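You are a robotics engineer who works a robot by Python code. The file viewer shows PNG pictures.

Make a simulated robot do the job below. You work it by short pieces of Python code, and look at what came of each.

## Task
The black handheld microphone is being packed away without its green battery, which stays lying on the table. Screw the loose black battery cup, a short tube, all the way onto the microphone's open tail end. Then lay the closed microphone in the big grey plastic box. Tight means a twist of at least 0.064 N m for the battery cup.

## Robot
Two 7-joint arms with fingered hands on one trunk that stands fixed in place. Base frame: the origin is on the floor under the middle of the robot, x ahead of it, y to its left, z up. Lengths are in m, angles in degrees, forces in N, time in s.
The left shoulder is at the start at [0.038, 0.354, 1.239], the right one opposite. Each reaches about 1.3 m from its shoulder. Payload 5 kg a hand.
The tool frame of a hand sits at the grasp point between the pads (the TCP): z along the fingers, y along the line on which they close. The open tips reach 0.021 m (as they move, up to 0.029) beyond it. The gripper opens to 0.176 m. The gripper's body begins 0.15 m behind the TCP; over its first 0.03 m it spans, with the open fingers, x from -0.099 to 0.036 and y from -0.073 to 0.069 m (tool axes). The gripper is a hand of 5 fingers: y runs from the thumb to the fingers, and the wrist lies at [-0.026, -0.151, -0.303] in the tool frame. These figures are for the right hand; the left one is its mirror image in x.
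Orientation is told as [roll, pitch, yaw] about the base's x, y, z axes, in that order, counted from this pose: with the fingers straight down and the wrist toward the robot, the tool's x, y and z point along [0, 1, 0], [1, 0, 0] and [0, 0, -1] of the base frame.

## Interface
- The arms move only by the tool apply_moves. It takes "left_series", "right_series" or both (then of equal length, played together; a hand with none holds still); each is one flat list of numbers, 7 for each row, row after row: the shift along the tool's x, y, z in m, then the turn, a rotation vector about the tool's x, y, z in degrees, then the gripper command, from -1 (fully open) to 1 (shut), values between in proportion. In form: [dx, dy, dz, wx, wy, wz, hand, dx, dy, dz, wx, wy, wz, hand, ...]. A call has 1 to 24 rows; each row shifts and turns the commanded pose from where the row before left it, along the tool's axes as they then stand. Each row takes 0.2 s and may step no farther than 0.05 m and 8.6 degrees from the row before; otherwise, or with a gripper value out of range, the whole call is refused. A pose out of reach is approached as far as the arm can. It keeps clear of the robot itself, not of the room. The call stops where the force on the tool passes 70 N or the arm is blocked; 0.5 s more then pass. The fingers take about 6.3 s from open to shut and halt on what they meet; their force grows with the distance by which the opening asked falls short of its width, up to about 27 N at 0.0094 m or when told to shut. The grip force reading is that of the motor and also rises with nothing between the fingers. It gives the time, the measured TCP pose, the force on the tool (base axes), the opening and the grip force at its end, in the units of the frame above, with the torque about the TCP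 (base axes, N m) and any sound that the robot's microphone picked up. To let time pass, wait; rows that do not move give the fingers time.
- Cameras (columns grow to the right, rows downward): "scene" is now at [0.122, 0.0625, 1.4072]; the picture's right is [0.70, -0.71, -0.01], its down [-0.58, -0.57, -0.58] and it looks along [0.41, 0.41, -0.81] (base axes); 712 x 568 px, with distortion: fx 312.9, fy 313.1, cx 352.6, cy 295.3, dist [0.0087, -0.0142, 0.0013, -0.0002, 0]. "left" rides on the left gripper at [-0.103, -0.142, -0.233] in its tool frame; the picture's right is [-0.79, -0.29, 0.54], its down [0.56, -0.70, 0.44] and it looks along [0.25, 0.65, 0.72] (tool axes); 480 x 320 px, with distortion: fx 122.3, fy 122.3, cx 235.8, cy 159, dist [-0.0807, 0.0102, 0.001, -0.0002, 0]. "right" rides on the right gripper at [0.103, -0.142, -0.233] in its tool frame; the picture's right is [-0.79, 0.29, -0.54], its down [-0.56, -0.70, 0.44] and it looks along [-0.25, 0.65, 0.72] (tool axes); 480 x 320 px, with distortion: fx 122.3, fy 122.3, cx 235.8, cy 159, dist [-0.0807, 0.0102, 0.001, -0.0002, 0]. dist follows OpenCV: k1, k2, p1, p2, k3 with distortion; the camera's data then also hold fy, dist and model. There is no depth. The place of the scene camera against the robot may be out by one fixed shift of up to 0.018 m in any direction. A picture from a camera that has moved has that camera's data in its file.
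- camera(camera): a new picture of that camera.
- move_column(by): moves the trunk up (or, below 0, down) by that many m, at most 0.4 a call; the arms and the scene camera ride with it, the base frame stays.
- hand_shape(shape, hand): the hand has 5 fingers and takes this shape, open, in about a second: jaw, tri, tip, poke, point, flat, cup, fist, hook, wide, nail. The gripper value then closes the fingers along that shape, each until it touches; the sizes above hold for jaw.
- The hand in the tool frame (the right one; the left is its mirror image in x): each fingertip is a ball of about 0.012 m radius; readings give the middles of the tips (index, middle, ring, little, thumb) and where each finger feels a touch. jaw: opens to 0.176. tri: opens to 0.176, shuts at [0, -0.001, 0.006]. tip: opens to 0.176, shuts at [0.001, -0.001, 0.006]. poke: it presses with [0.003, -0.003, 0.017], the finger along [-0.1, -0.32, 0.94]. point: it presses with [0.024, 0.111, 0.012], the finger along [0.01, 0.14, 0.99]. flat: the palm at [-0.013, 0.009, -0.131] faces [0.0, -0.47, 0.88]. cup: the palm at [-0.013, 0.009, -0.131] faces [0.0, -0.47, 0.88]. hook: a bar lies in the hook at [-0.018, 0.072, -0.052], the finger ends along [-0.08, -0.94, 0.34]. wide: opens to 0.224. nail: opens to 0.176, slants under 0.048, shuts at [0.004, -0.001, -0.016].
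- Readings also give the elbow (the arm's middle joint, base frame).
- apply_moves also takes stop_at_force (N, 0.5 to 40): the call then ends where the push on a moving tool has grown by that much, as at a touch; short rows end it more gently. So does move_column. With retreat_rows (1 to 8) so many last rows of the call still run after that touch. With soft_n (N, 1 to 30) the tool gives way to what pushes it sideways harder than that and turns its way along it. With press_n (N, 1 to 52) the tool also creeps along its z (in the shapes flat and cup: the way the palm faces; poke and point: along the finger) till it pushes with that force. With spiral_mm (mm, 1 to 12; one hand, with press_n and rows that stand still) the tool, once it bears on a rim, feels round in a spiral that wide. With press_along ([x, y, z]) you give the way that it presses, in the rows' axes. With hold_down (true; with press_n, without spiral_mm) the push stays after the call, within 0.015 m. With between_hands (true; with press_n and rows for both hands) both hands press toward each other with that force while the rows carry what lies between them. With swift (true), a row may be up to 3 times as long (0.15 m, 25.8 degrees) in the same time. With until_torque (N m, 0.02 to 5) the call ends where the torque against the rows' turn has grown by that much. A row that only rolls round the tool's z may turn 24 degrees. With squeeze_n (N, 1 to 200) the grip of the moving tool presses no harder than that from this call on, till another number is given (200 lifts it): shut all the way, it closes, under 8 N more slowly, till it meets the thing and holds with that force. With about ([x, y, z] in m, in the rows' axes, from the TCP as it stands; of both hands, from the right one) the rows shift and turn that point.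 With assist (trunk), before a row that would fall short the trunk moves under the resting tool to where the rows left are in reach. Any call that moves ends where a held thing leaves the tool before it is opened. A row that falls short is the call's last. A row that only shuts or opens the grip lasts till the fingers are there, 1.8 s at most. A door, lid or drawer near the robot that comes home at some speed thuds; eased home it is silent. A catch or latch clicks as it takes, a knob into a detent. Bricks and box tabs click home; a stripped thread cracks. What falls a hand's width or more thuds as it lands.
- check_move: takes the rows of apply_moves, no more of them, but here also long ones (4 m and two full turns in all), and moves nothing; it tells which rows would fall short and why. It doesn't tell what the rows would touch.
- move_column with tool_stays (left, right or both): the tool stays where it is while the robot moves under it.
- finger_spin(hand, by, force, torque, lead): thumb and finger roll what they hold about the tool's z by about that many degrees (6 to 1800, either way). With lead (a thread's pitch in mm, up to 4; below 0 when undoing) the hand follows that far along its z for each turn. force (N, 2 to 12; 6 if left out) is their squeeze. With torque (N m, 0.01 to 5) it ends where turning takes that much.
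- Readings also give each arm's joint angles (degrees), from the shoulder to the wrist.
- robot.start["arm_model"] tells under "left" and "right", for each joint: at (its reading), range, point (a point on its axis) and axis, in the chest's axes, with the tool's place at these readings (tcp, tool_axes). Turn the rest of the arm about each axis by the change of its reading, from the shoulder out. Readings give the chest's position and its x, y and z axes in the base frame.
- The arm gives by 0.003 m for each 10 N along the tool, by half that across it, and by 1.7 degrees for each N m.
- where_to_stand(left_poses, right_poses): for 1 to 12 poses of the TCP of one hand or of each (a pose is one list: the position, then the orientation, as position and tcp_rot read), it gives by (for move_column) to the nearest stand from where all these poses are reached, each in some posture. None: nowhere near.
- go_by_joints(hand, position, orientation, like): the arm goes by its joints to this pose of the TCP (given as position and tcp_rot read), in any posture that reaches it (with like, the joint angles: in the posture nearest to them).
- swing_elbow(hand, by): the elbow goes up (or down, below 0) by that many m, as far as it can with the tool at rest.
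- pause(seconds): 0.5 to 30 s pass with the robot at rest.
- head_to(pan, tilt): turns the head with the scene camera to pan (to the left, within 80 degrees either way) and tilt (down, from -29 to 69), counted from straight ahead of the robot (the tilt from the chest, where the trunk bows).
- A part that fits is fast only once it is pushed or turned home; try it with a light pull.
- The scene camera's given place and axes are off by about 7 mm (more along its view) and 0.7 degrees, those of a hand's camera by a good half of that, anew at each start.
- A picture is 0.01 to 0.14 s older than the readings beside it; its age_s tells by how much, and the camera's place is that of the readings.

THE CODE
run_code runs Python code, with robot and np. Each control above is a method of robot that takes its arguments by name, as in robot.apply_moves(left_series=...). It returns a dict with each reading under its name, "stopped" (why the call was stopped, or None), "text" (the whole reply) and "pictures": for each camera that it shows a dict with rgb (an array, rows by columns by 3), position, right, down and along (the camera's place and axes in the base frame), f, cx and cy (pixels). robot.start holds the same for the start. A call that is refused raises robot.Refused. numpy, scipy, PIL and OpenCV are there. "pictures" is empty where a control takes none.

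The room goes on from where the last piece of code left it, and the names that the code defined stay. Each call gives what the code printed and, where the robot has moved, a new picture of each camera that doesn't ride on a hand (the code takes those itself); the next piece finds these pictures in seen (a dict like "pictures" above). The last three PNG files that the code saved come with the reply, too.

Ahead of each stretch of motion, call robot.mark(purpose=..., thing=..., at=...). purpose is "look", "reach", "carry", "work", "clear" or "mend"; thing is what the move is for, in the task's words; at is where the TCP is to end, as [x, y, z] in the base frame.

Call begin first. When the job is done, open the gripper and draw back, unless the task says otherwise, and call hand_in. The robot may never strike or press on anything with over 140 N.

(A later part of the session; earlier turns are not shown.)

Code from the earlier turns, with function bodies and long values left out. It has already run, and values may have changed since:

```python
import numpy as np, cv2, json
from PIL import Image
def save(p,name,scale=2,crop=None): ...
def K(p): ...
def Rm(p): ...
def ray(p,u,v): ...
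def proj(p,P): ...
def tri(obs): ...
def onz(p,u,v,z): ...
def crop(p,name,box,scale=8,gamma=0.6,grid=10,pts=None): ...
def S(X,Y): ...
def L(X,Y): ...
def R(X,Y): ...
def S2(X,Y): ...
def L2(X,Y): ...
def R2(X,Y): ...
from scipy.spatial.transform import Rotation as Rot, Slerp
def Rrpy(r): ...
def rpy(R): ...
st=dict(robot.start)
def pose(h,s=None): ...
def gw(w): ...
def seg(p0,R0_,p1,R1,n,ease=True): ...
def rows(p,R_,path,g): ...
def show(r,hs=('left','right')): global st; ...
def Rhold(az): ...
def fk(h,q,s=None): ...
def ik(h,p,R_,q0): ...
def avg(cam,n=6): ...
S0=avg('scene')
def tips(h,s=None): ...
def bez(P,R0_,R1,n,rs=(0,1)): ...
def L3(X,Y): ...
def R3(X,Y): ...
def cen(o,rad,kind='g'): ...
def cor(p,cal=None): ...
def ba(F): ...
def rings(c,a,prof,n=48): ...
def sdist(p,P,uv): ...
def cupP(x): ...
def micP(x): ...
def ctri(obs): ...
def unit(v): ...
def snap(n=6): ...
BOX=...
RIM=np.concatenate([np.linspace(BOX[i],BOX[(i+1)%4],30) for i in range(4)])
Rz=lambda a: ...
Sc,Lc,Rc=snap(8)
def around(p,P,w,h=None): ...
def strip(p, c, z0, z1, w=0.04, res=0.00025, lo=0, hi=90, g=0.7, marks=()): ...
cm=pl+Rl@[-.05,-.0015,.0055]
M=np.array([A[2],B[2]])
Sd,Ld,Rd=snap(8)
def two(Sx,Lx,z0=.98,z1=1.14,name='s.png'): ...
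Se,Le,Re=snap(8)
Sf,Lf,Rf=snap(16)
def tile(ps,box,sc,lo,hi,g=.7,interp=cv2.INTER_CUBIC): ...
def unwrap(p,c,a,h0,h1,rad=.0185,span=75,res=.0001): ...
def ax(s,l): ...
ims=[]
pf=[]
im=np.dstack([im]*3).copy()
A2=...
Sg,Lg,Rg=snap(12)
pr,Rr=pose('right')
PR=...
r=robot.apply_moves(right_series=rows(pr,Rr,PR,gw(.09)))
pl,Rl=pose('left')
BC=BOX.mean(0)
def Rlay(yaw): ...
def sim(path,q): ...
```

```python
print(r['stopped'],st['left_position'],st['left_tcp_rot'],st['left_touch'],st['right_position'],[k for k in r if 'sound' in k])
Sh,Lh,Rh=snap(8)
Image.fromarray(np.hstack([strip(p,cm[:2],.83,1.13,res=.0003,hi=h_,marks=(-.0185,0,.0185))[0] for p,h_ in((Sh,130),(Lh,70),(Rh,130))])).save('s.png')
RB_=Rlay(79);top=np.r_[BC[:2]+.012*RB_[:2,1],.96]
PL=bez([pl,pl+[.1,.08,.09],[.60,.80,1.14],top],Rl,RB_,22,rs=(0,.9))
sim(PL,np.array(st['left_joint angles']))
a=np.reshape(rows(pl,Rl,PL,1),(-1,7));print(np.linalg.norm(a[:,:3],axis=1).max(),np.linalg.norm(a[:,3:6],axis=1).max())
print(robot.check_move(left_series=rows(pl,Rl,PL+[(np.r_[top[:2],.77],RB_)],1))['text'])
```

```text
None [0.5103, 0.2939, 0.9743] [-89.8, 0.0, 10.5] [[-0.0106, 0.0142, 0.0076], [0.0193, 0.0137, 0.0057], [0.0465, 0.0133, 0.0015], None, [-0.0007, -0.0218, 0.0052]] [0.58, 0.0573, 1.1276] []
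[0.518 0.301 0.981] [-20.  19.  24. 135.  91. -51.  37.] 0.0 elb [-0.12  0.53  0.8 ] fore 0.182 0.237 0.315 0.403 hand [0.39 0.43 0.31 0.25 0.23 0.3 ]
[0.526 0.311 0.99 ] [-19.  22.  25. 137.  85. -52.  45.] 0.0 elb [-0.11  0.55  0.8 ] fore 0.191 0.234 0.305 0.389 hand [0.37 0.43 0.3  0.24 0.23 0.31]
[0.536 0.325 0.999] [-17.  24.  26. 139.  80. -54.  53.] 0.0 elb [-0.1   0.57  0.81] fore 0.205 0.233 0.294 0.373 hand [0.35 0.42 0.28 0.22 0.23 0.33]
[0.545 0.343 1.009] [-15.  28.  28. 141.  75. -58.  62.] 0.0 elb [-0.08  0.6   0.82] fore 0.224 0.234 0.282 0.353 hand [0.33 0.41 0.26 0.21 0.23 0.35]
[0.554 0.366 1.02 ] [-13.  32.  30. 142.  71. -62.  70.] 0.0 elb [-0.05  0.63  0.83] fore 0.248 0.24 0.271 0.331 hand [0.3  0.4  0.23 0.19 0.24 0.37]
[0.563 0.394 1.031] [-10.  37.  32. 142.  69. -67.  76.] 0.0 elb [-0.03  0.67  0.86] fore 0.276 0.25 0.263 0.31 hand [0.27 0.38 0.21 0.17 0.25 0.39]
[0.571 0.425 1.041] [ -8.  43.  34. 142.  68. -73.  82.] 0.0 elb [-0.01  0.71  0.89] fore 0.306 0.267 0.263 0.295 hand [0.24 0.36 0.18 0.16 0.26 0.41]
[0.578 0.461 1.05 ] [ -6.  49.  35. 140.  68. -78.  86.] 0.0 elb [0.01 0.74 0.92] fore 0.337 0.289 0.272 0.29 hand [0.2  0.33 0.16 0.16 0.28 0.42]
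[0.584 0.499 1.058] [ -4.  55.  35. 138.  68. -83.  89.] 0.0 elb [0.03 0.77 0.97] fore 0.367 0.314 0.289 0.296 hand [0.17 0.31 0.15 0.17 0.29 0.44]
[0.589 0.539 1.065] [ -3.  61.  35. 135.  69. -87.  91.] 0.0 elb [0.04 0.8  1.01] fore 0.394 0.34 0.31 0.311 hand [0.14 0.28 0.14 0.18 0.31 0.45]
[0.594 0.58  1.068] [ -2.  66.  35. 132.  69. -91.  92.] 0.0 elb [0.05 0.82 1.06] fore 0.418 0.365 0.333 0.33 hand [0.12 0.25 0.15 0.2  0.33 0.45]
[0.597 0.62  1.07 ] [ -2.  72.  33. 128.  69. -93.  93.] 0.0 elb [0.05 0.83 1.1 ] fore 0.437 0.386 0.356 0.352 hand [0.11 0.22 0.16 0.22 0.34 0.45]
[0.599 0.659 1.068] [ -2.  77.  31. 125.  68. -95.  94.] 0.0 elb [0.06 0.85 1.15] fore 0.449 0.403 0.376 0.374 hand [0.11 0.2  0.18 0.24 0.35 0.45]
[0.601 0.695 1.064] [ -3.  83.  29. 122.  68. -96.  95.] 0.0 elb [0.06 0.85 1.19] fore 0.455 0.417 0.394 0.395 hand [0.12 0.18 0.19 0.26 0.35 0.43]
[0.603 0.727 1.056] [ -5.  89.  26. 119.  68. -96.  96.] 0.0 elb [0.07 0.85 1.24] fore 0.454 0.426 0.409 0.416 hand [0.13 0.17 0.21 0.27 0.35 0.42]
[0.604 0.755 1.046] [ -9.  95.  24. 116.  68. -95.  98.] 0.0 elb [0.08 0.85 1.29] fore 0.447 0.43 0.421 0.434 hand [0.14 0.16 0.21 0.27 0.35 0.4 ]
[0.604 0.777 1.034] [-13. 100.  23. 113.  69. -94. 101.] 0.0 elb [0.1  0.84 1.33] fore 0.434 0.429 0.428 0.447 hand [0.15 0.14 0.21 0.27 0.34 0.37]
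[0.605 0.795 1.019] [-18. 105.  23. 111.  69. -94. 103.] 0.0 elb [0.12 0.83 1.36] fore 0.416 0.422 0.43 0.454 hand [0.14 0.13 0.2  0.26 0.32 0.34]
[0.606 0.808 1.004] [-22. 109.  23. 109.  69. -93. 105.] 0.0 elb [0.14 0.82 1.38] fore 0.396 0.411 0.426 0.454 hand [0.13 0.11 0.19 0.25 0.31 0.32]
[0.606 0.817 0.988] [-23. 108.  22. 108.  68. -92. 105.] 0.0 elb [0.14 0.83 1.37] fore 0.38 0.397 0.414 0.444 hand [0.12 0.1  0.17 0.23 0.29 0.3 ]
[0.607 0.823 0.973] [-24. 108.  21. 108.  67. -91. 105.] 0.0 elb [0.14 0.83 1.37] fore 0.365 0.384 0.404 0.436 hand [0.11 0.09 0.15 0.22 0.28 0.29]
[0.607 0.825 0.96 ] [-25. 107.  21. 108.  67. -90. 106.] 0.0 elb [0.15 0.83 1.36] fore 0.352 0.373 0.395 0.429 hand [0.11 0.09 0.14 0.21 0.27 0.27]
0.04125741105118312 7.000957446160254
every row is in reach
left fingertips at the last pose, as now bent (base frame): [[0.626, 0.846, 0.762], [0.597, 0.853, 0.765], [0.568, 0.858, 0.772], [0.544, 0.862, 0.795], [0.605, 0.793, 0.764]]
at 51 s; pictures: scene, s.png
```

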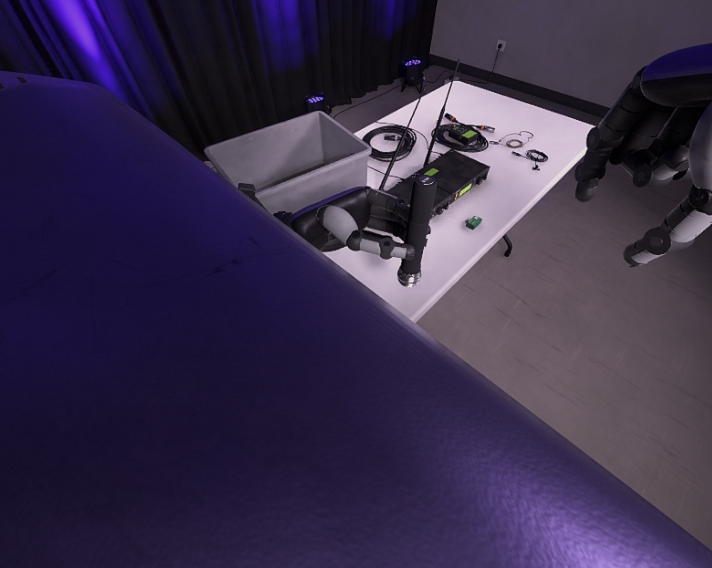

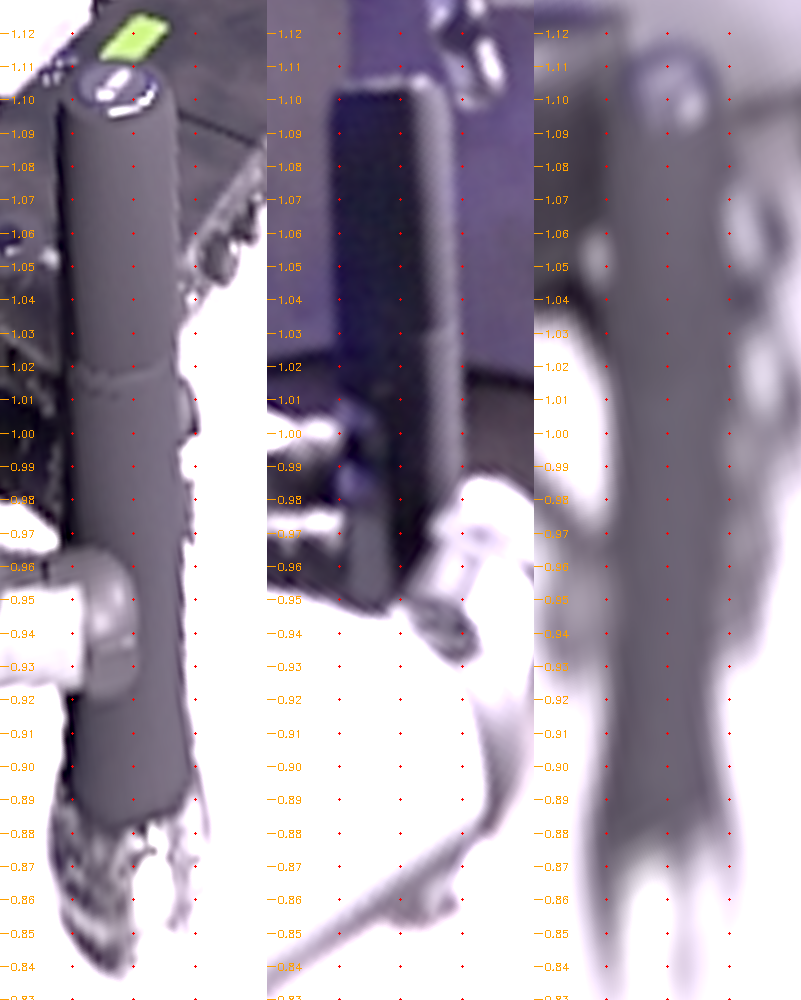

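```python
RB_=Rrpy([0,0,79])@Rot.from_euler('y',3.0,degrees=True).as_matrix()
pl,Rl=pose('left')
PL=bez([pl,pl+[.1,.08,.09],[.60,.80,1.14],top],Rl,RB_,22,rs=(0,.9))
robot.mark(purpose='carry',thing='closed microphone',at=[float(top[0]),float(top[1]),.773])
r=robot.apply_moves(left_series=rows(pl,Rl,PL,1));show(r,['left'])
Si,Li,Ri=snap(4)
pl,Rl=pose('left')
foot=np.array([np.r_[(pl+Rl@[s,0,0])[:2],.745] for s in np.linspace(-.13,.12,8)])
crop(cor(Li),'l.png',(100,60,400,320),4,pts=np.r_[RIM[::3],foot]);crop(cor(Si),'s.png',(150,20,420,260),4,pts=RIM[::3])
```

```text
t 56.2 stopped None
  left_position [0.6117, 0.8247, 0.9615]
  left_tcp_rot [2.8, 0.2, 78.7]
  left_wrist_force [-1.0, 0.8, -1.7]
  left_torque [-0.05, -0.04, -0.03]
  left_width 0.0278
  left_finger_force 25.0
  left_shape jaw
  left_fingertips [[-0.0108, 0.0254, 0.0069], [0.0189, 0.0254, 0.0073], [0.0485, 0.0239, -0.0002], [0.0741, 0.0223, -0.0209], [-0.0005, -0.0318, 0.0049]]
  left_touch [[-0.0108, 0.0161, 0.0067], [0.0183, 0.0149, 0.0068], [0.0485, 0.0145, 0.0034], None, [-0.0002, -0.0211, 0.0052]]
  left_joint angles [-20.8, 103.1, 20.3, 110.2, 64.0, -92.2, 104.6]
  left_elbow [0.122, 0.8348, 1.338]
  left joints allow a turn about the tool's z of [120.0, -120.0]
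  trunk travel left (down, up) [-0.398, 0.403]
  chest position [0.0344, 0.0006, 1.2399]
  chest axes [[0.9963, 0.0, -0.0855], [0.0, 1.0, -0.0004], [0.0855, 0.0004, 0.9963]]
  head pan, tilt [44.6, 53.9]
at 56 s; pictures: scene, l.png, s.png
```

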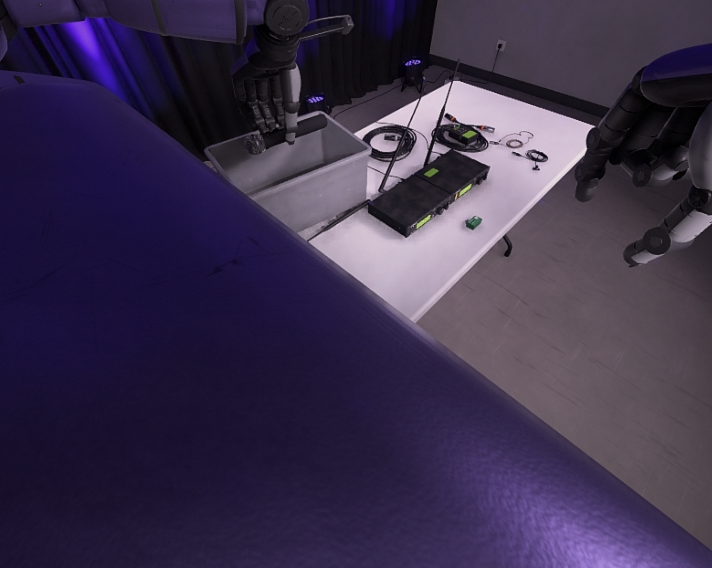

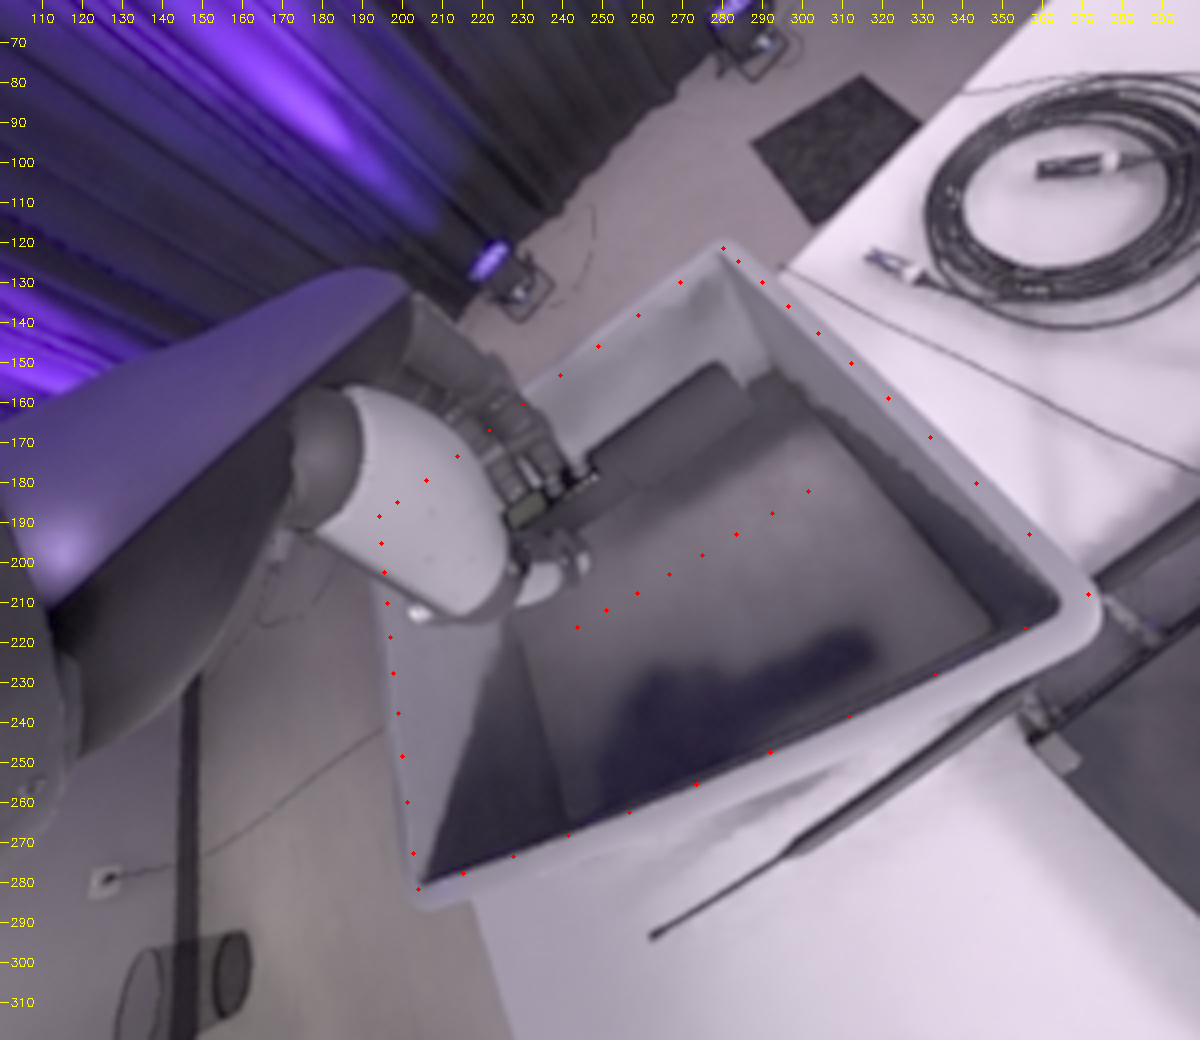

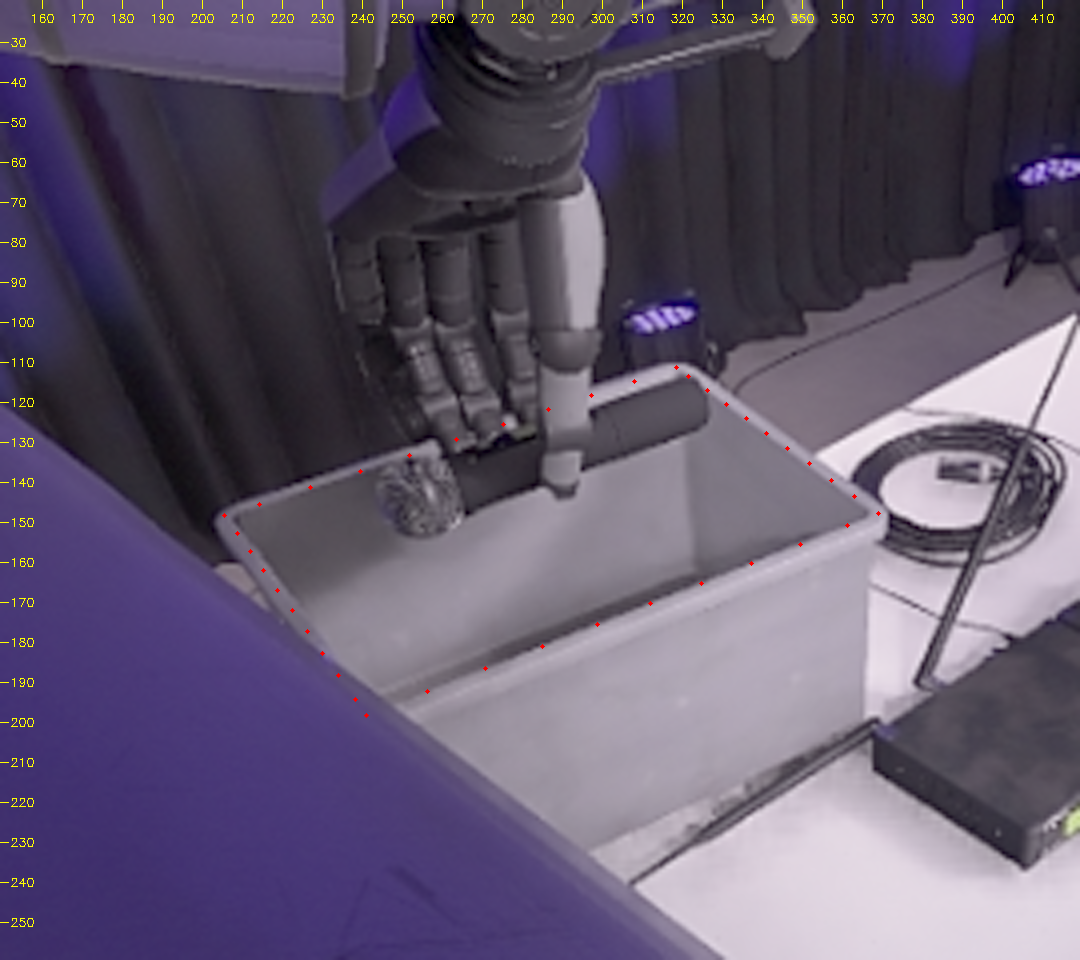

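```python
pl,Rl=pose('left');lo=np.r_[top[:2],.797]
r=robot.apply_moves(left_series=rows(pl,Rl,bez([pl,lo],Rl,RB_,7),1));show(r,['left'])
if not r['stopped']:
    pl,Rl=pose('left')
    r=robot.apply_moves(left_series=rows(pl,Rl,[(pl-[0,0,.003*i],Rl) for i in range(1,13)],1),stop_at_force=3);show(r,['left'])
Sj,Lj,Rj=snap(4)
crop(cor(Lj),'l.png',(130,80,380,280),5)
```

```text
t 58.7 stopped None
  left_position [0.6063, 0.8255, 0.7948]
  left_tcp_rot [3.1, 0.1, 79.1]
  left_wrist_force [-0.3, -0.3, -2.2]
  left_torque [0.01, -0.05, -0.01]
  left_width 0.0278
  left_finger_force 24.9
  left_shape jaw
  left_fingertips [[-0.0108, 0.0254, 0.0069], [0.0189, 0.0254, 0.0073], [0.0485, 0.0239, -0.0002], [0.0741, 0.0223, -0.0209], [-0.0003, -0.0314, 0.0051]]
  left_touch [[-0.0108, 0.0157, 0.0067], [0.0181, 0.0152, 0.0065], [0.0465, 0.0137, 0.0031], None, [-0.0002, -0.0204, 0.004]]
  left_joint angles [-40.0, 107.6, 18.3, 108.4, 58.3, -77.2, 118.5]
  left_elbow [0.1745, 0.8266, 1.3298]
  left joints allow a turn about the tool's z of [110.0, -110.0]
  trunk travel left (down, up) [-0.398, 0.403]
  chest position [0.0346, 0.0005, 1.2398]
  chest axes [[0.9963, 0.0, -0.0856], [0.0, 1.0, -0.0003], [0.0856, 0.0003, 0.9963]]
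  head pan, tilt [44.6, 53.9]
t 61.1 stopped stopped in row 9 (left hand): the force on the tool changed by as much as was asked; the commanded pose now lies on the row's line, as far along as the tool got
  left_position [0.6062, 0.8264, 0.7736]
  left_tcp_rot [3.3, -0.1, 79.1]
  left_wrist_force [-0.9, 0.0, 1.3]
  left_torque [-0.01, 0.09, 0.05]
  left_width 0.0278
  left_finger_force 25.2
  left_shape jaw
  left_fingertips [[-0.0108, 0.0254, 0.0069], [0.0189, 0.0254, 0.0073], [0.047, 0.0239, -0.0003], [0.0741, 0.0223, -0.0209], [-0.0003, -0.0314, 0.0051]]
  left_touch [[-0.0116, 0.0147, 0.007], [0.0188, 0.0152, 0.0068], [0.0476, 0.0137, 0.0026], None, [-0.0004, -0.0218, 0.0045]]
  left_joint angles [-43.6, 109.1, 18.7, 107.2, 58.0, -74.8, 120.4]
  left_elbow [0.1906, 0.8225, 1.3301]
  left joints allow a turn about the tool's z of [110.0, -100.0]
  trunk travel left (down, up) [-0.398, 0.403]
  chest position [0.0344, 0.0002, 1.2399]
  chest axes [[0.9963, 0.0, -0.0855], [0.0, 1.0, -0.0001], [0.0855, 0.0001, 0.9963]]
  head pan, tilt [44.6, 53.9]
  stopped in row 9 (left hand) the force on the tool changed by as much as was asked; the commanded pose now lies on the row's line, as far along as the tool got
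at 61 s; pictures: scene, l.png
```

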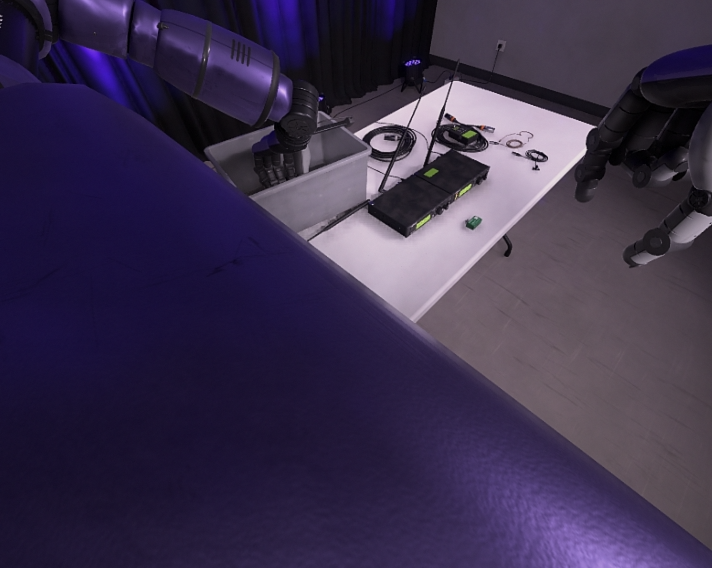

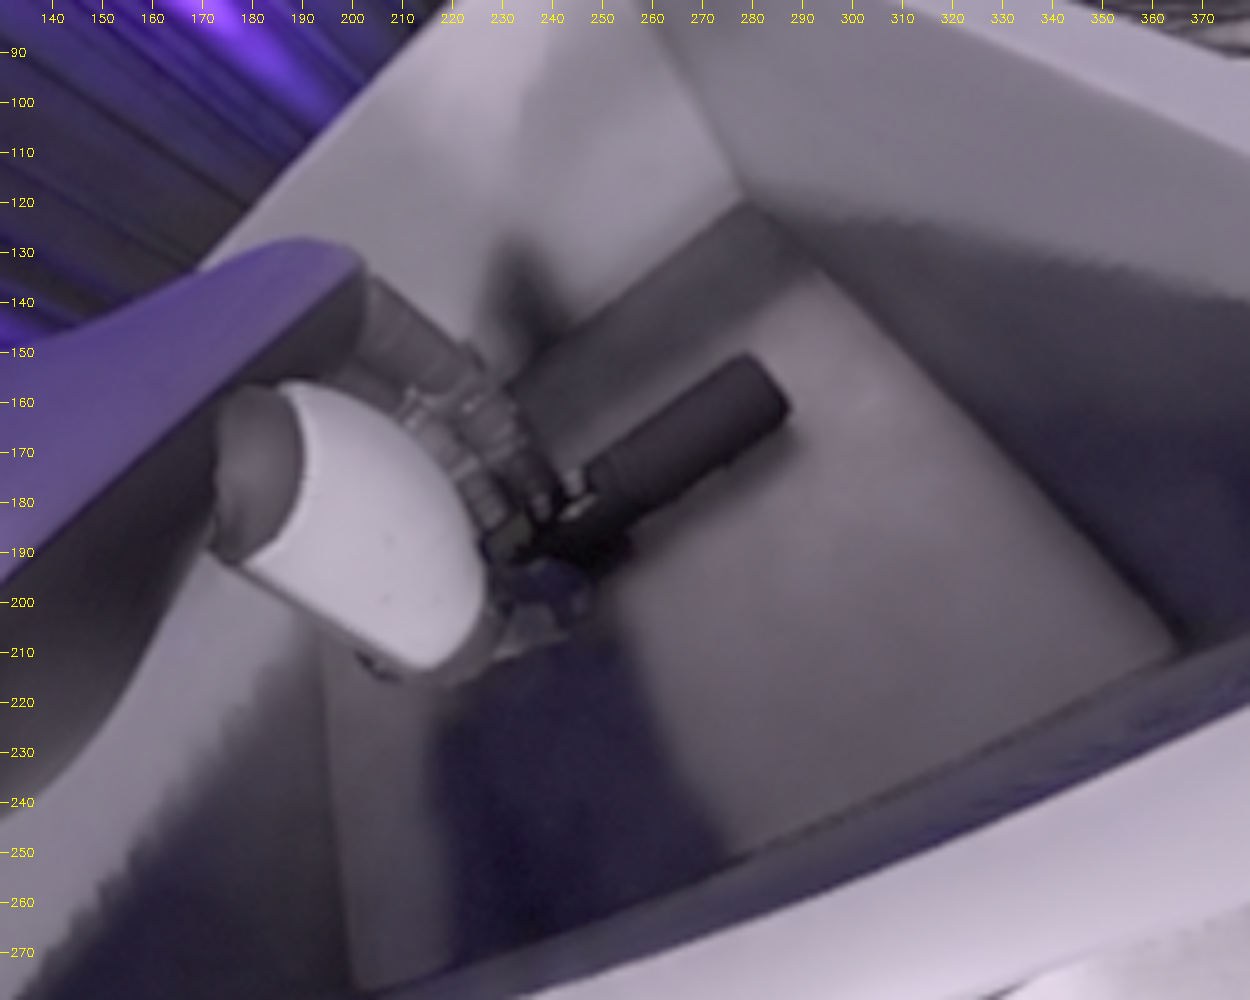

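```python
pl,Rl=pose('left');up=pl+[-.005,-.02,.235]
robot.mark(purpose='clear',thing='closed microphone',at=up.round(3).tolist())
path=[(pl,Rl)]+bez([pl,pl+[0,0,.12],up],Rl,Rl,9)
rw=rows(pl,Rl,path,gw(.072));rw[:6]=[0.]*6
r=robot.apply_moves(left_series=rw);show(r,['left'])
Sk,Lk,Rk=snap(4)
import time; time.sleep(2)
Lk2=avg('left',3);Lk2['cam']='l'
Image.fromarray(tile([Lk,Lk2],(195,120,365,290),4,0,255,.6)).save('l.png')
Image.fromarray(np.vstack([tile([S0],(190,70,610,330),2,0,255,.8),tile([Sk],(190,70,610,330),2,0,255,.8)])).save('s.png')
crop(Lk2,'r.png',(230,170,315,230),12,gamma=.5)
```

```text
t 64.9 stopped None
  left_position [0.5983, 0.8056, 1.0083]
  left_tcp_rot [3.0, -0.1, 79.1]
  left_wrist_force [0.0, 0.8, 0.2]
  left_torque [-0.06, 0.01, 0.0]
  left_width 0.0705
  left_finger_force 0.0
  left_shape jaw
  left_fingertips [[-0.0105, 0.0479, 0.0077], [0.0201, 0.048, 0.0063], [0.0482, 0.0493, -0.0001], [0.0745, 0.0519, -0.0212], [0.0007, -0.0506, 0.0056]]
  left_joint angles [-15.4, 104.0, 20.0, 112.8, 66.9, -97.2, 104.6]
  left_elbow [0.1146, 0.8363, 1.3516]
  left joints allow a turn about the tool's z of [120.0, -110.0]
  trunk travel left (down, up) [-0.398, 0.403]
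  chest position [0.0346, 0.0004, 1.24]
  chest axes [[0.9963, 0.0, -0.0856], [0.0, 1.0, -0.0002], [0.0856, 0.0002, 0.9963]]
  head pan, tilt [44.6, 53.9]
at 65 s; pictures: scene, l.png, s.png, r.png
```

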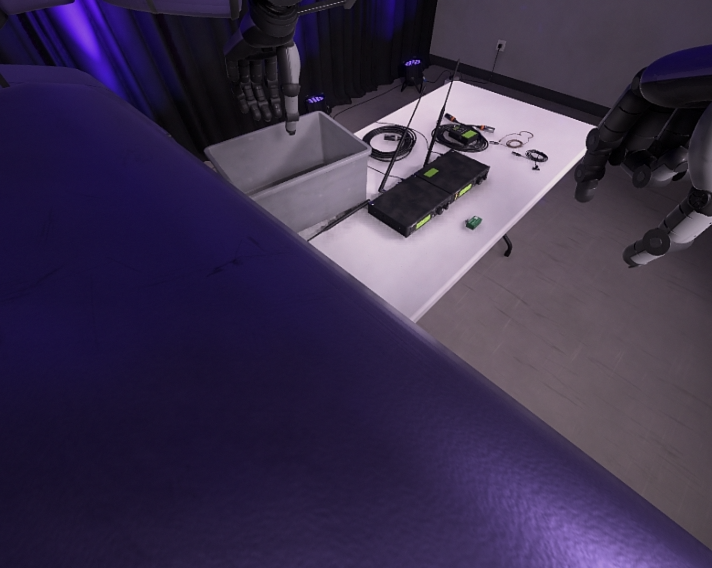

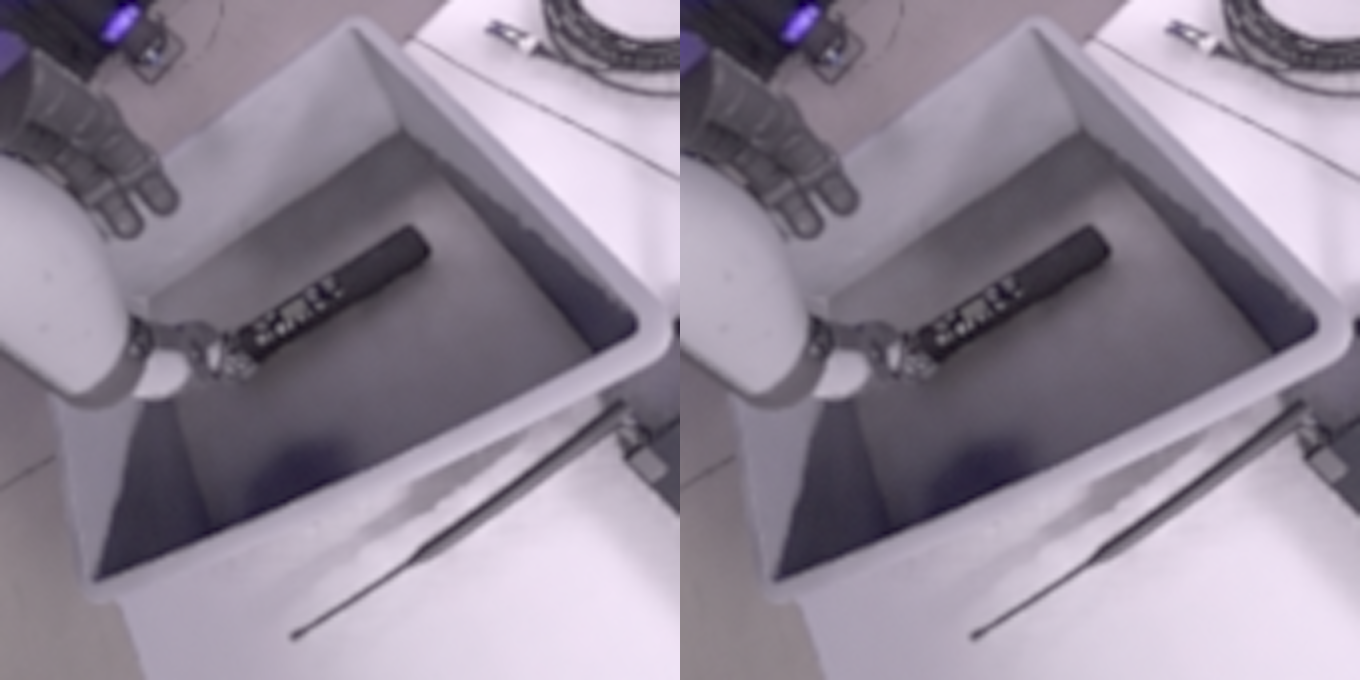

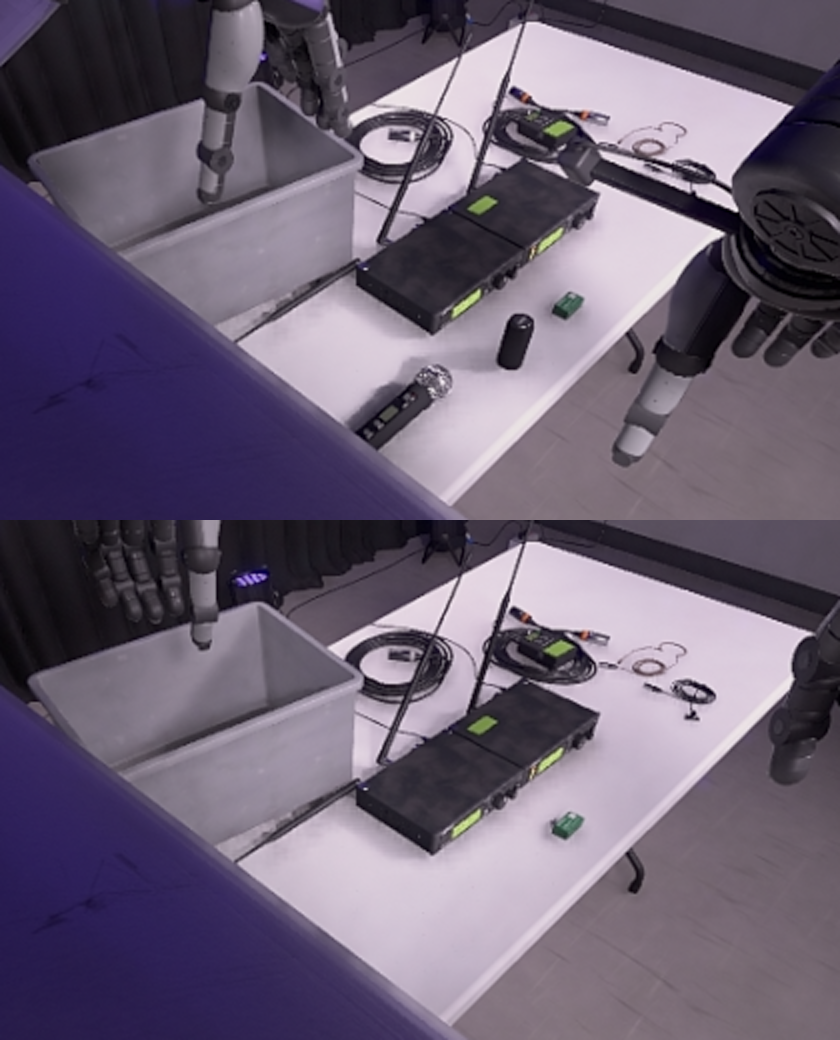

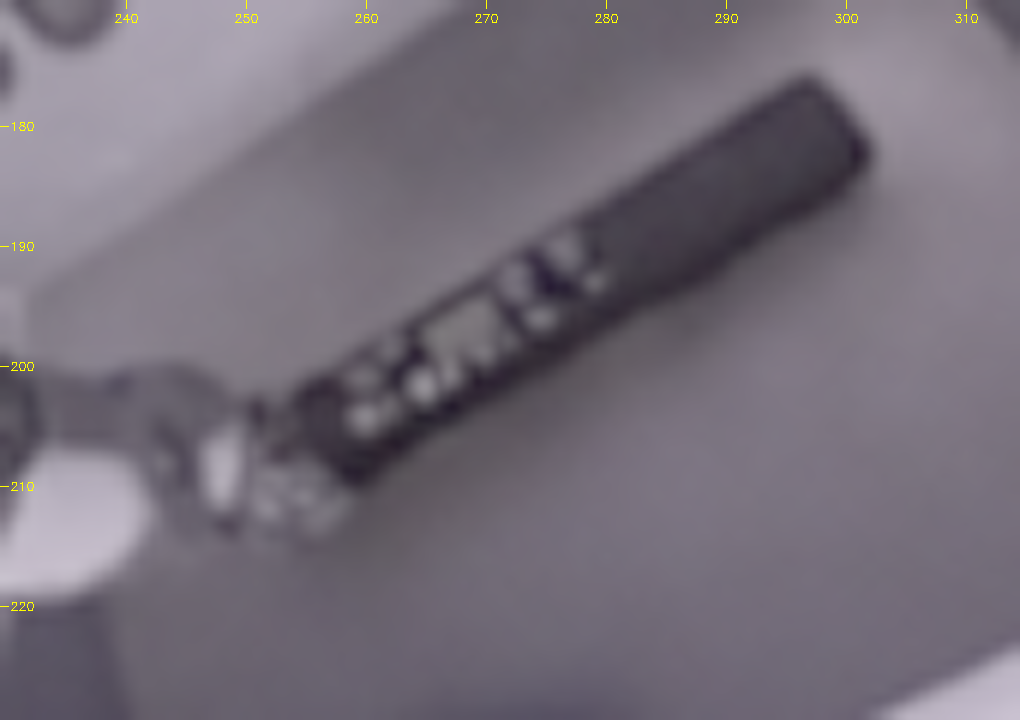

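Request:
hand_in()

```text
Handed in.
```

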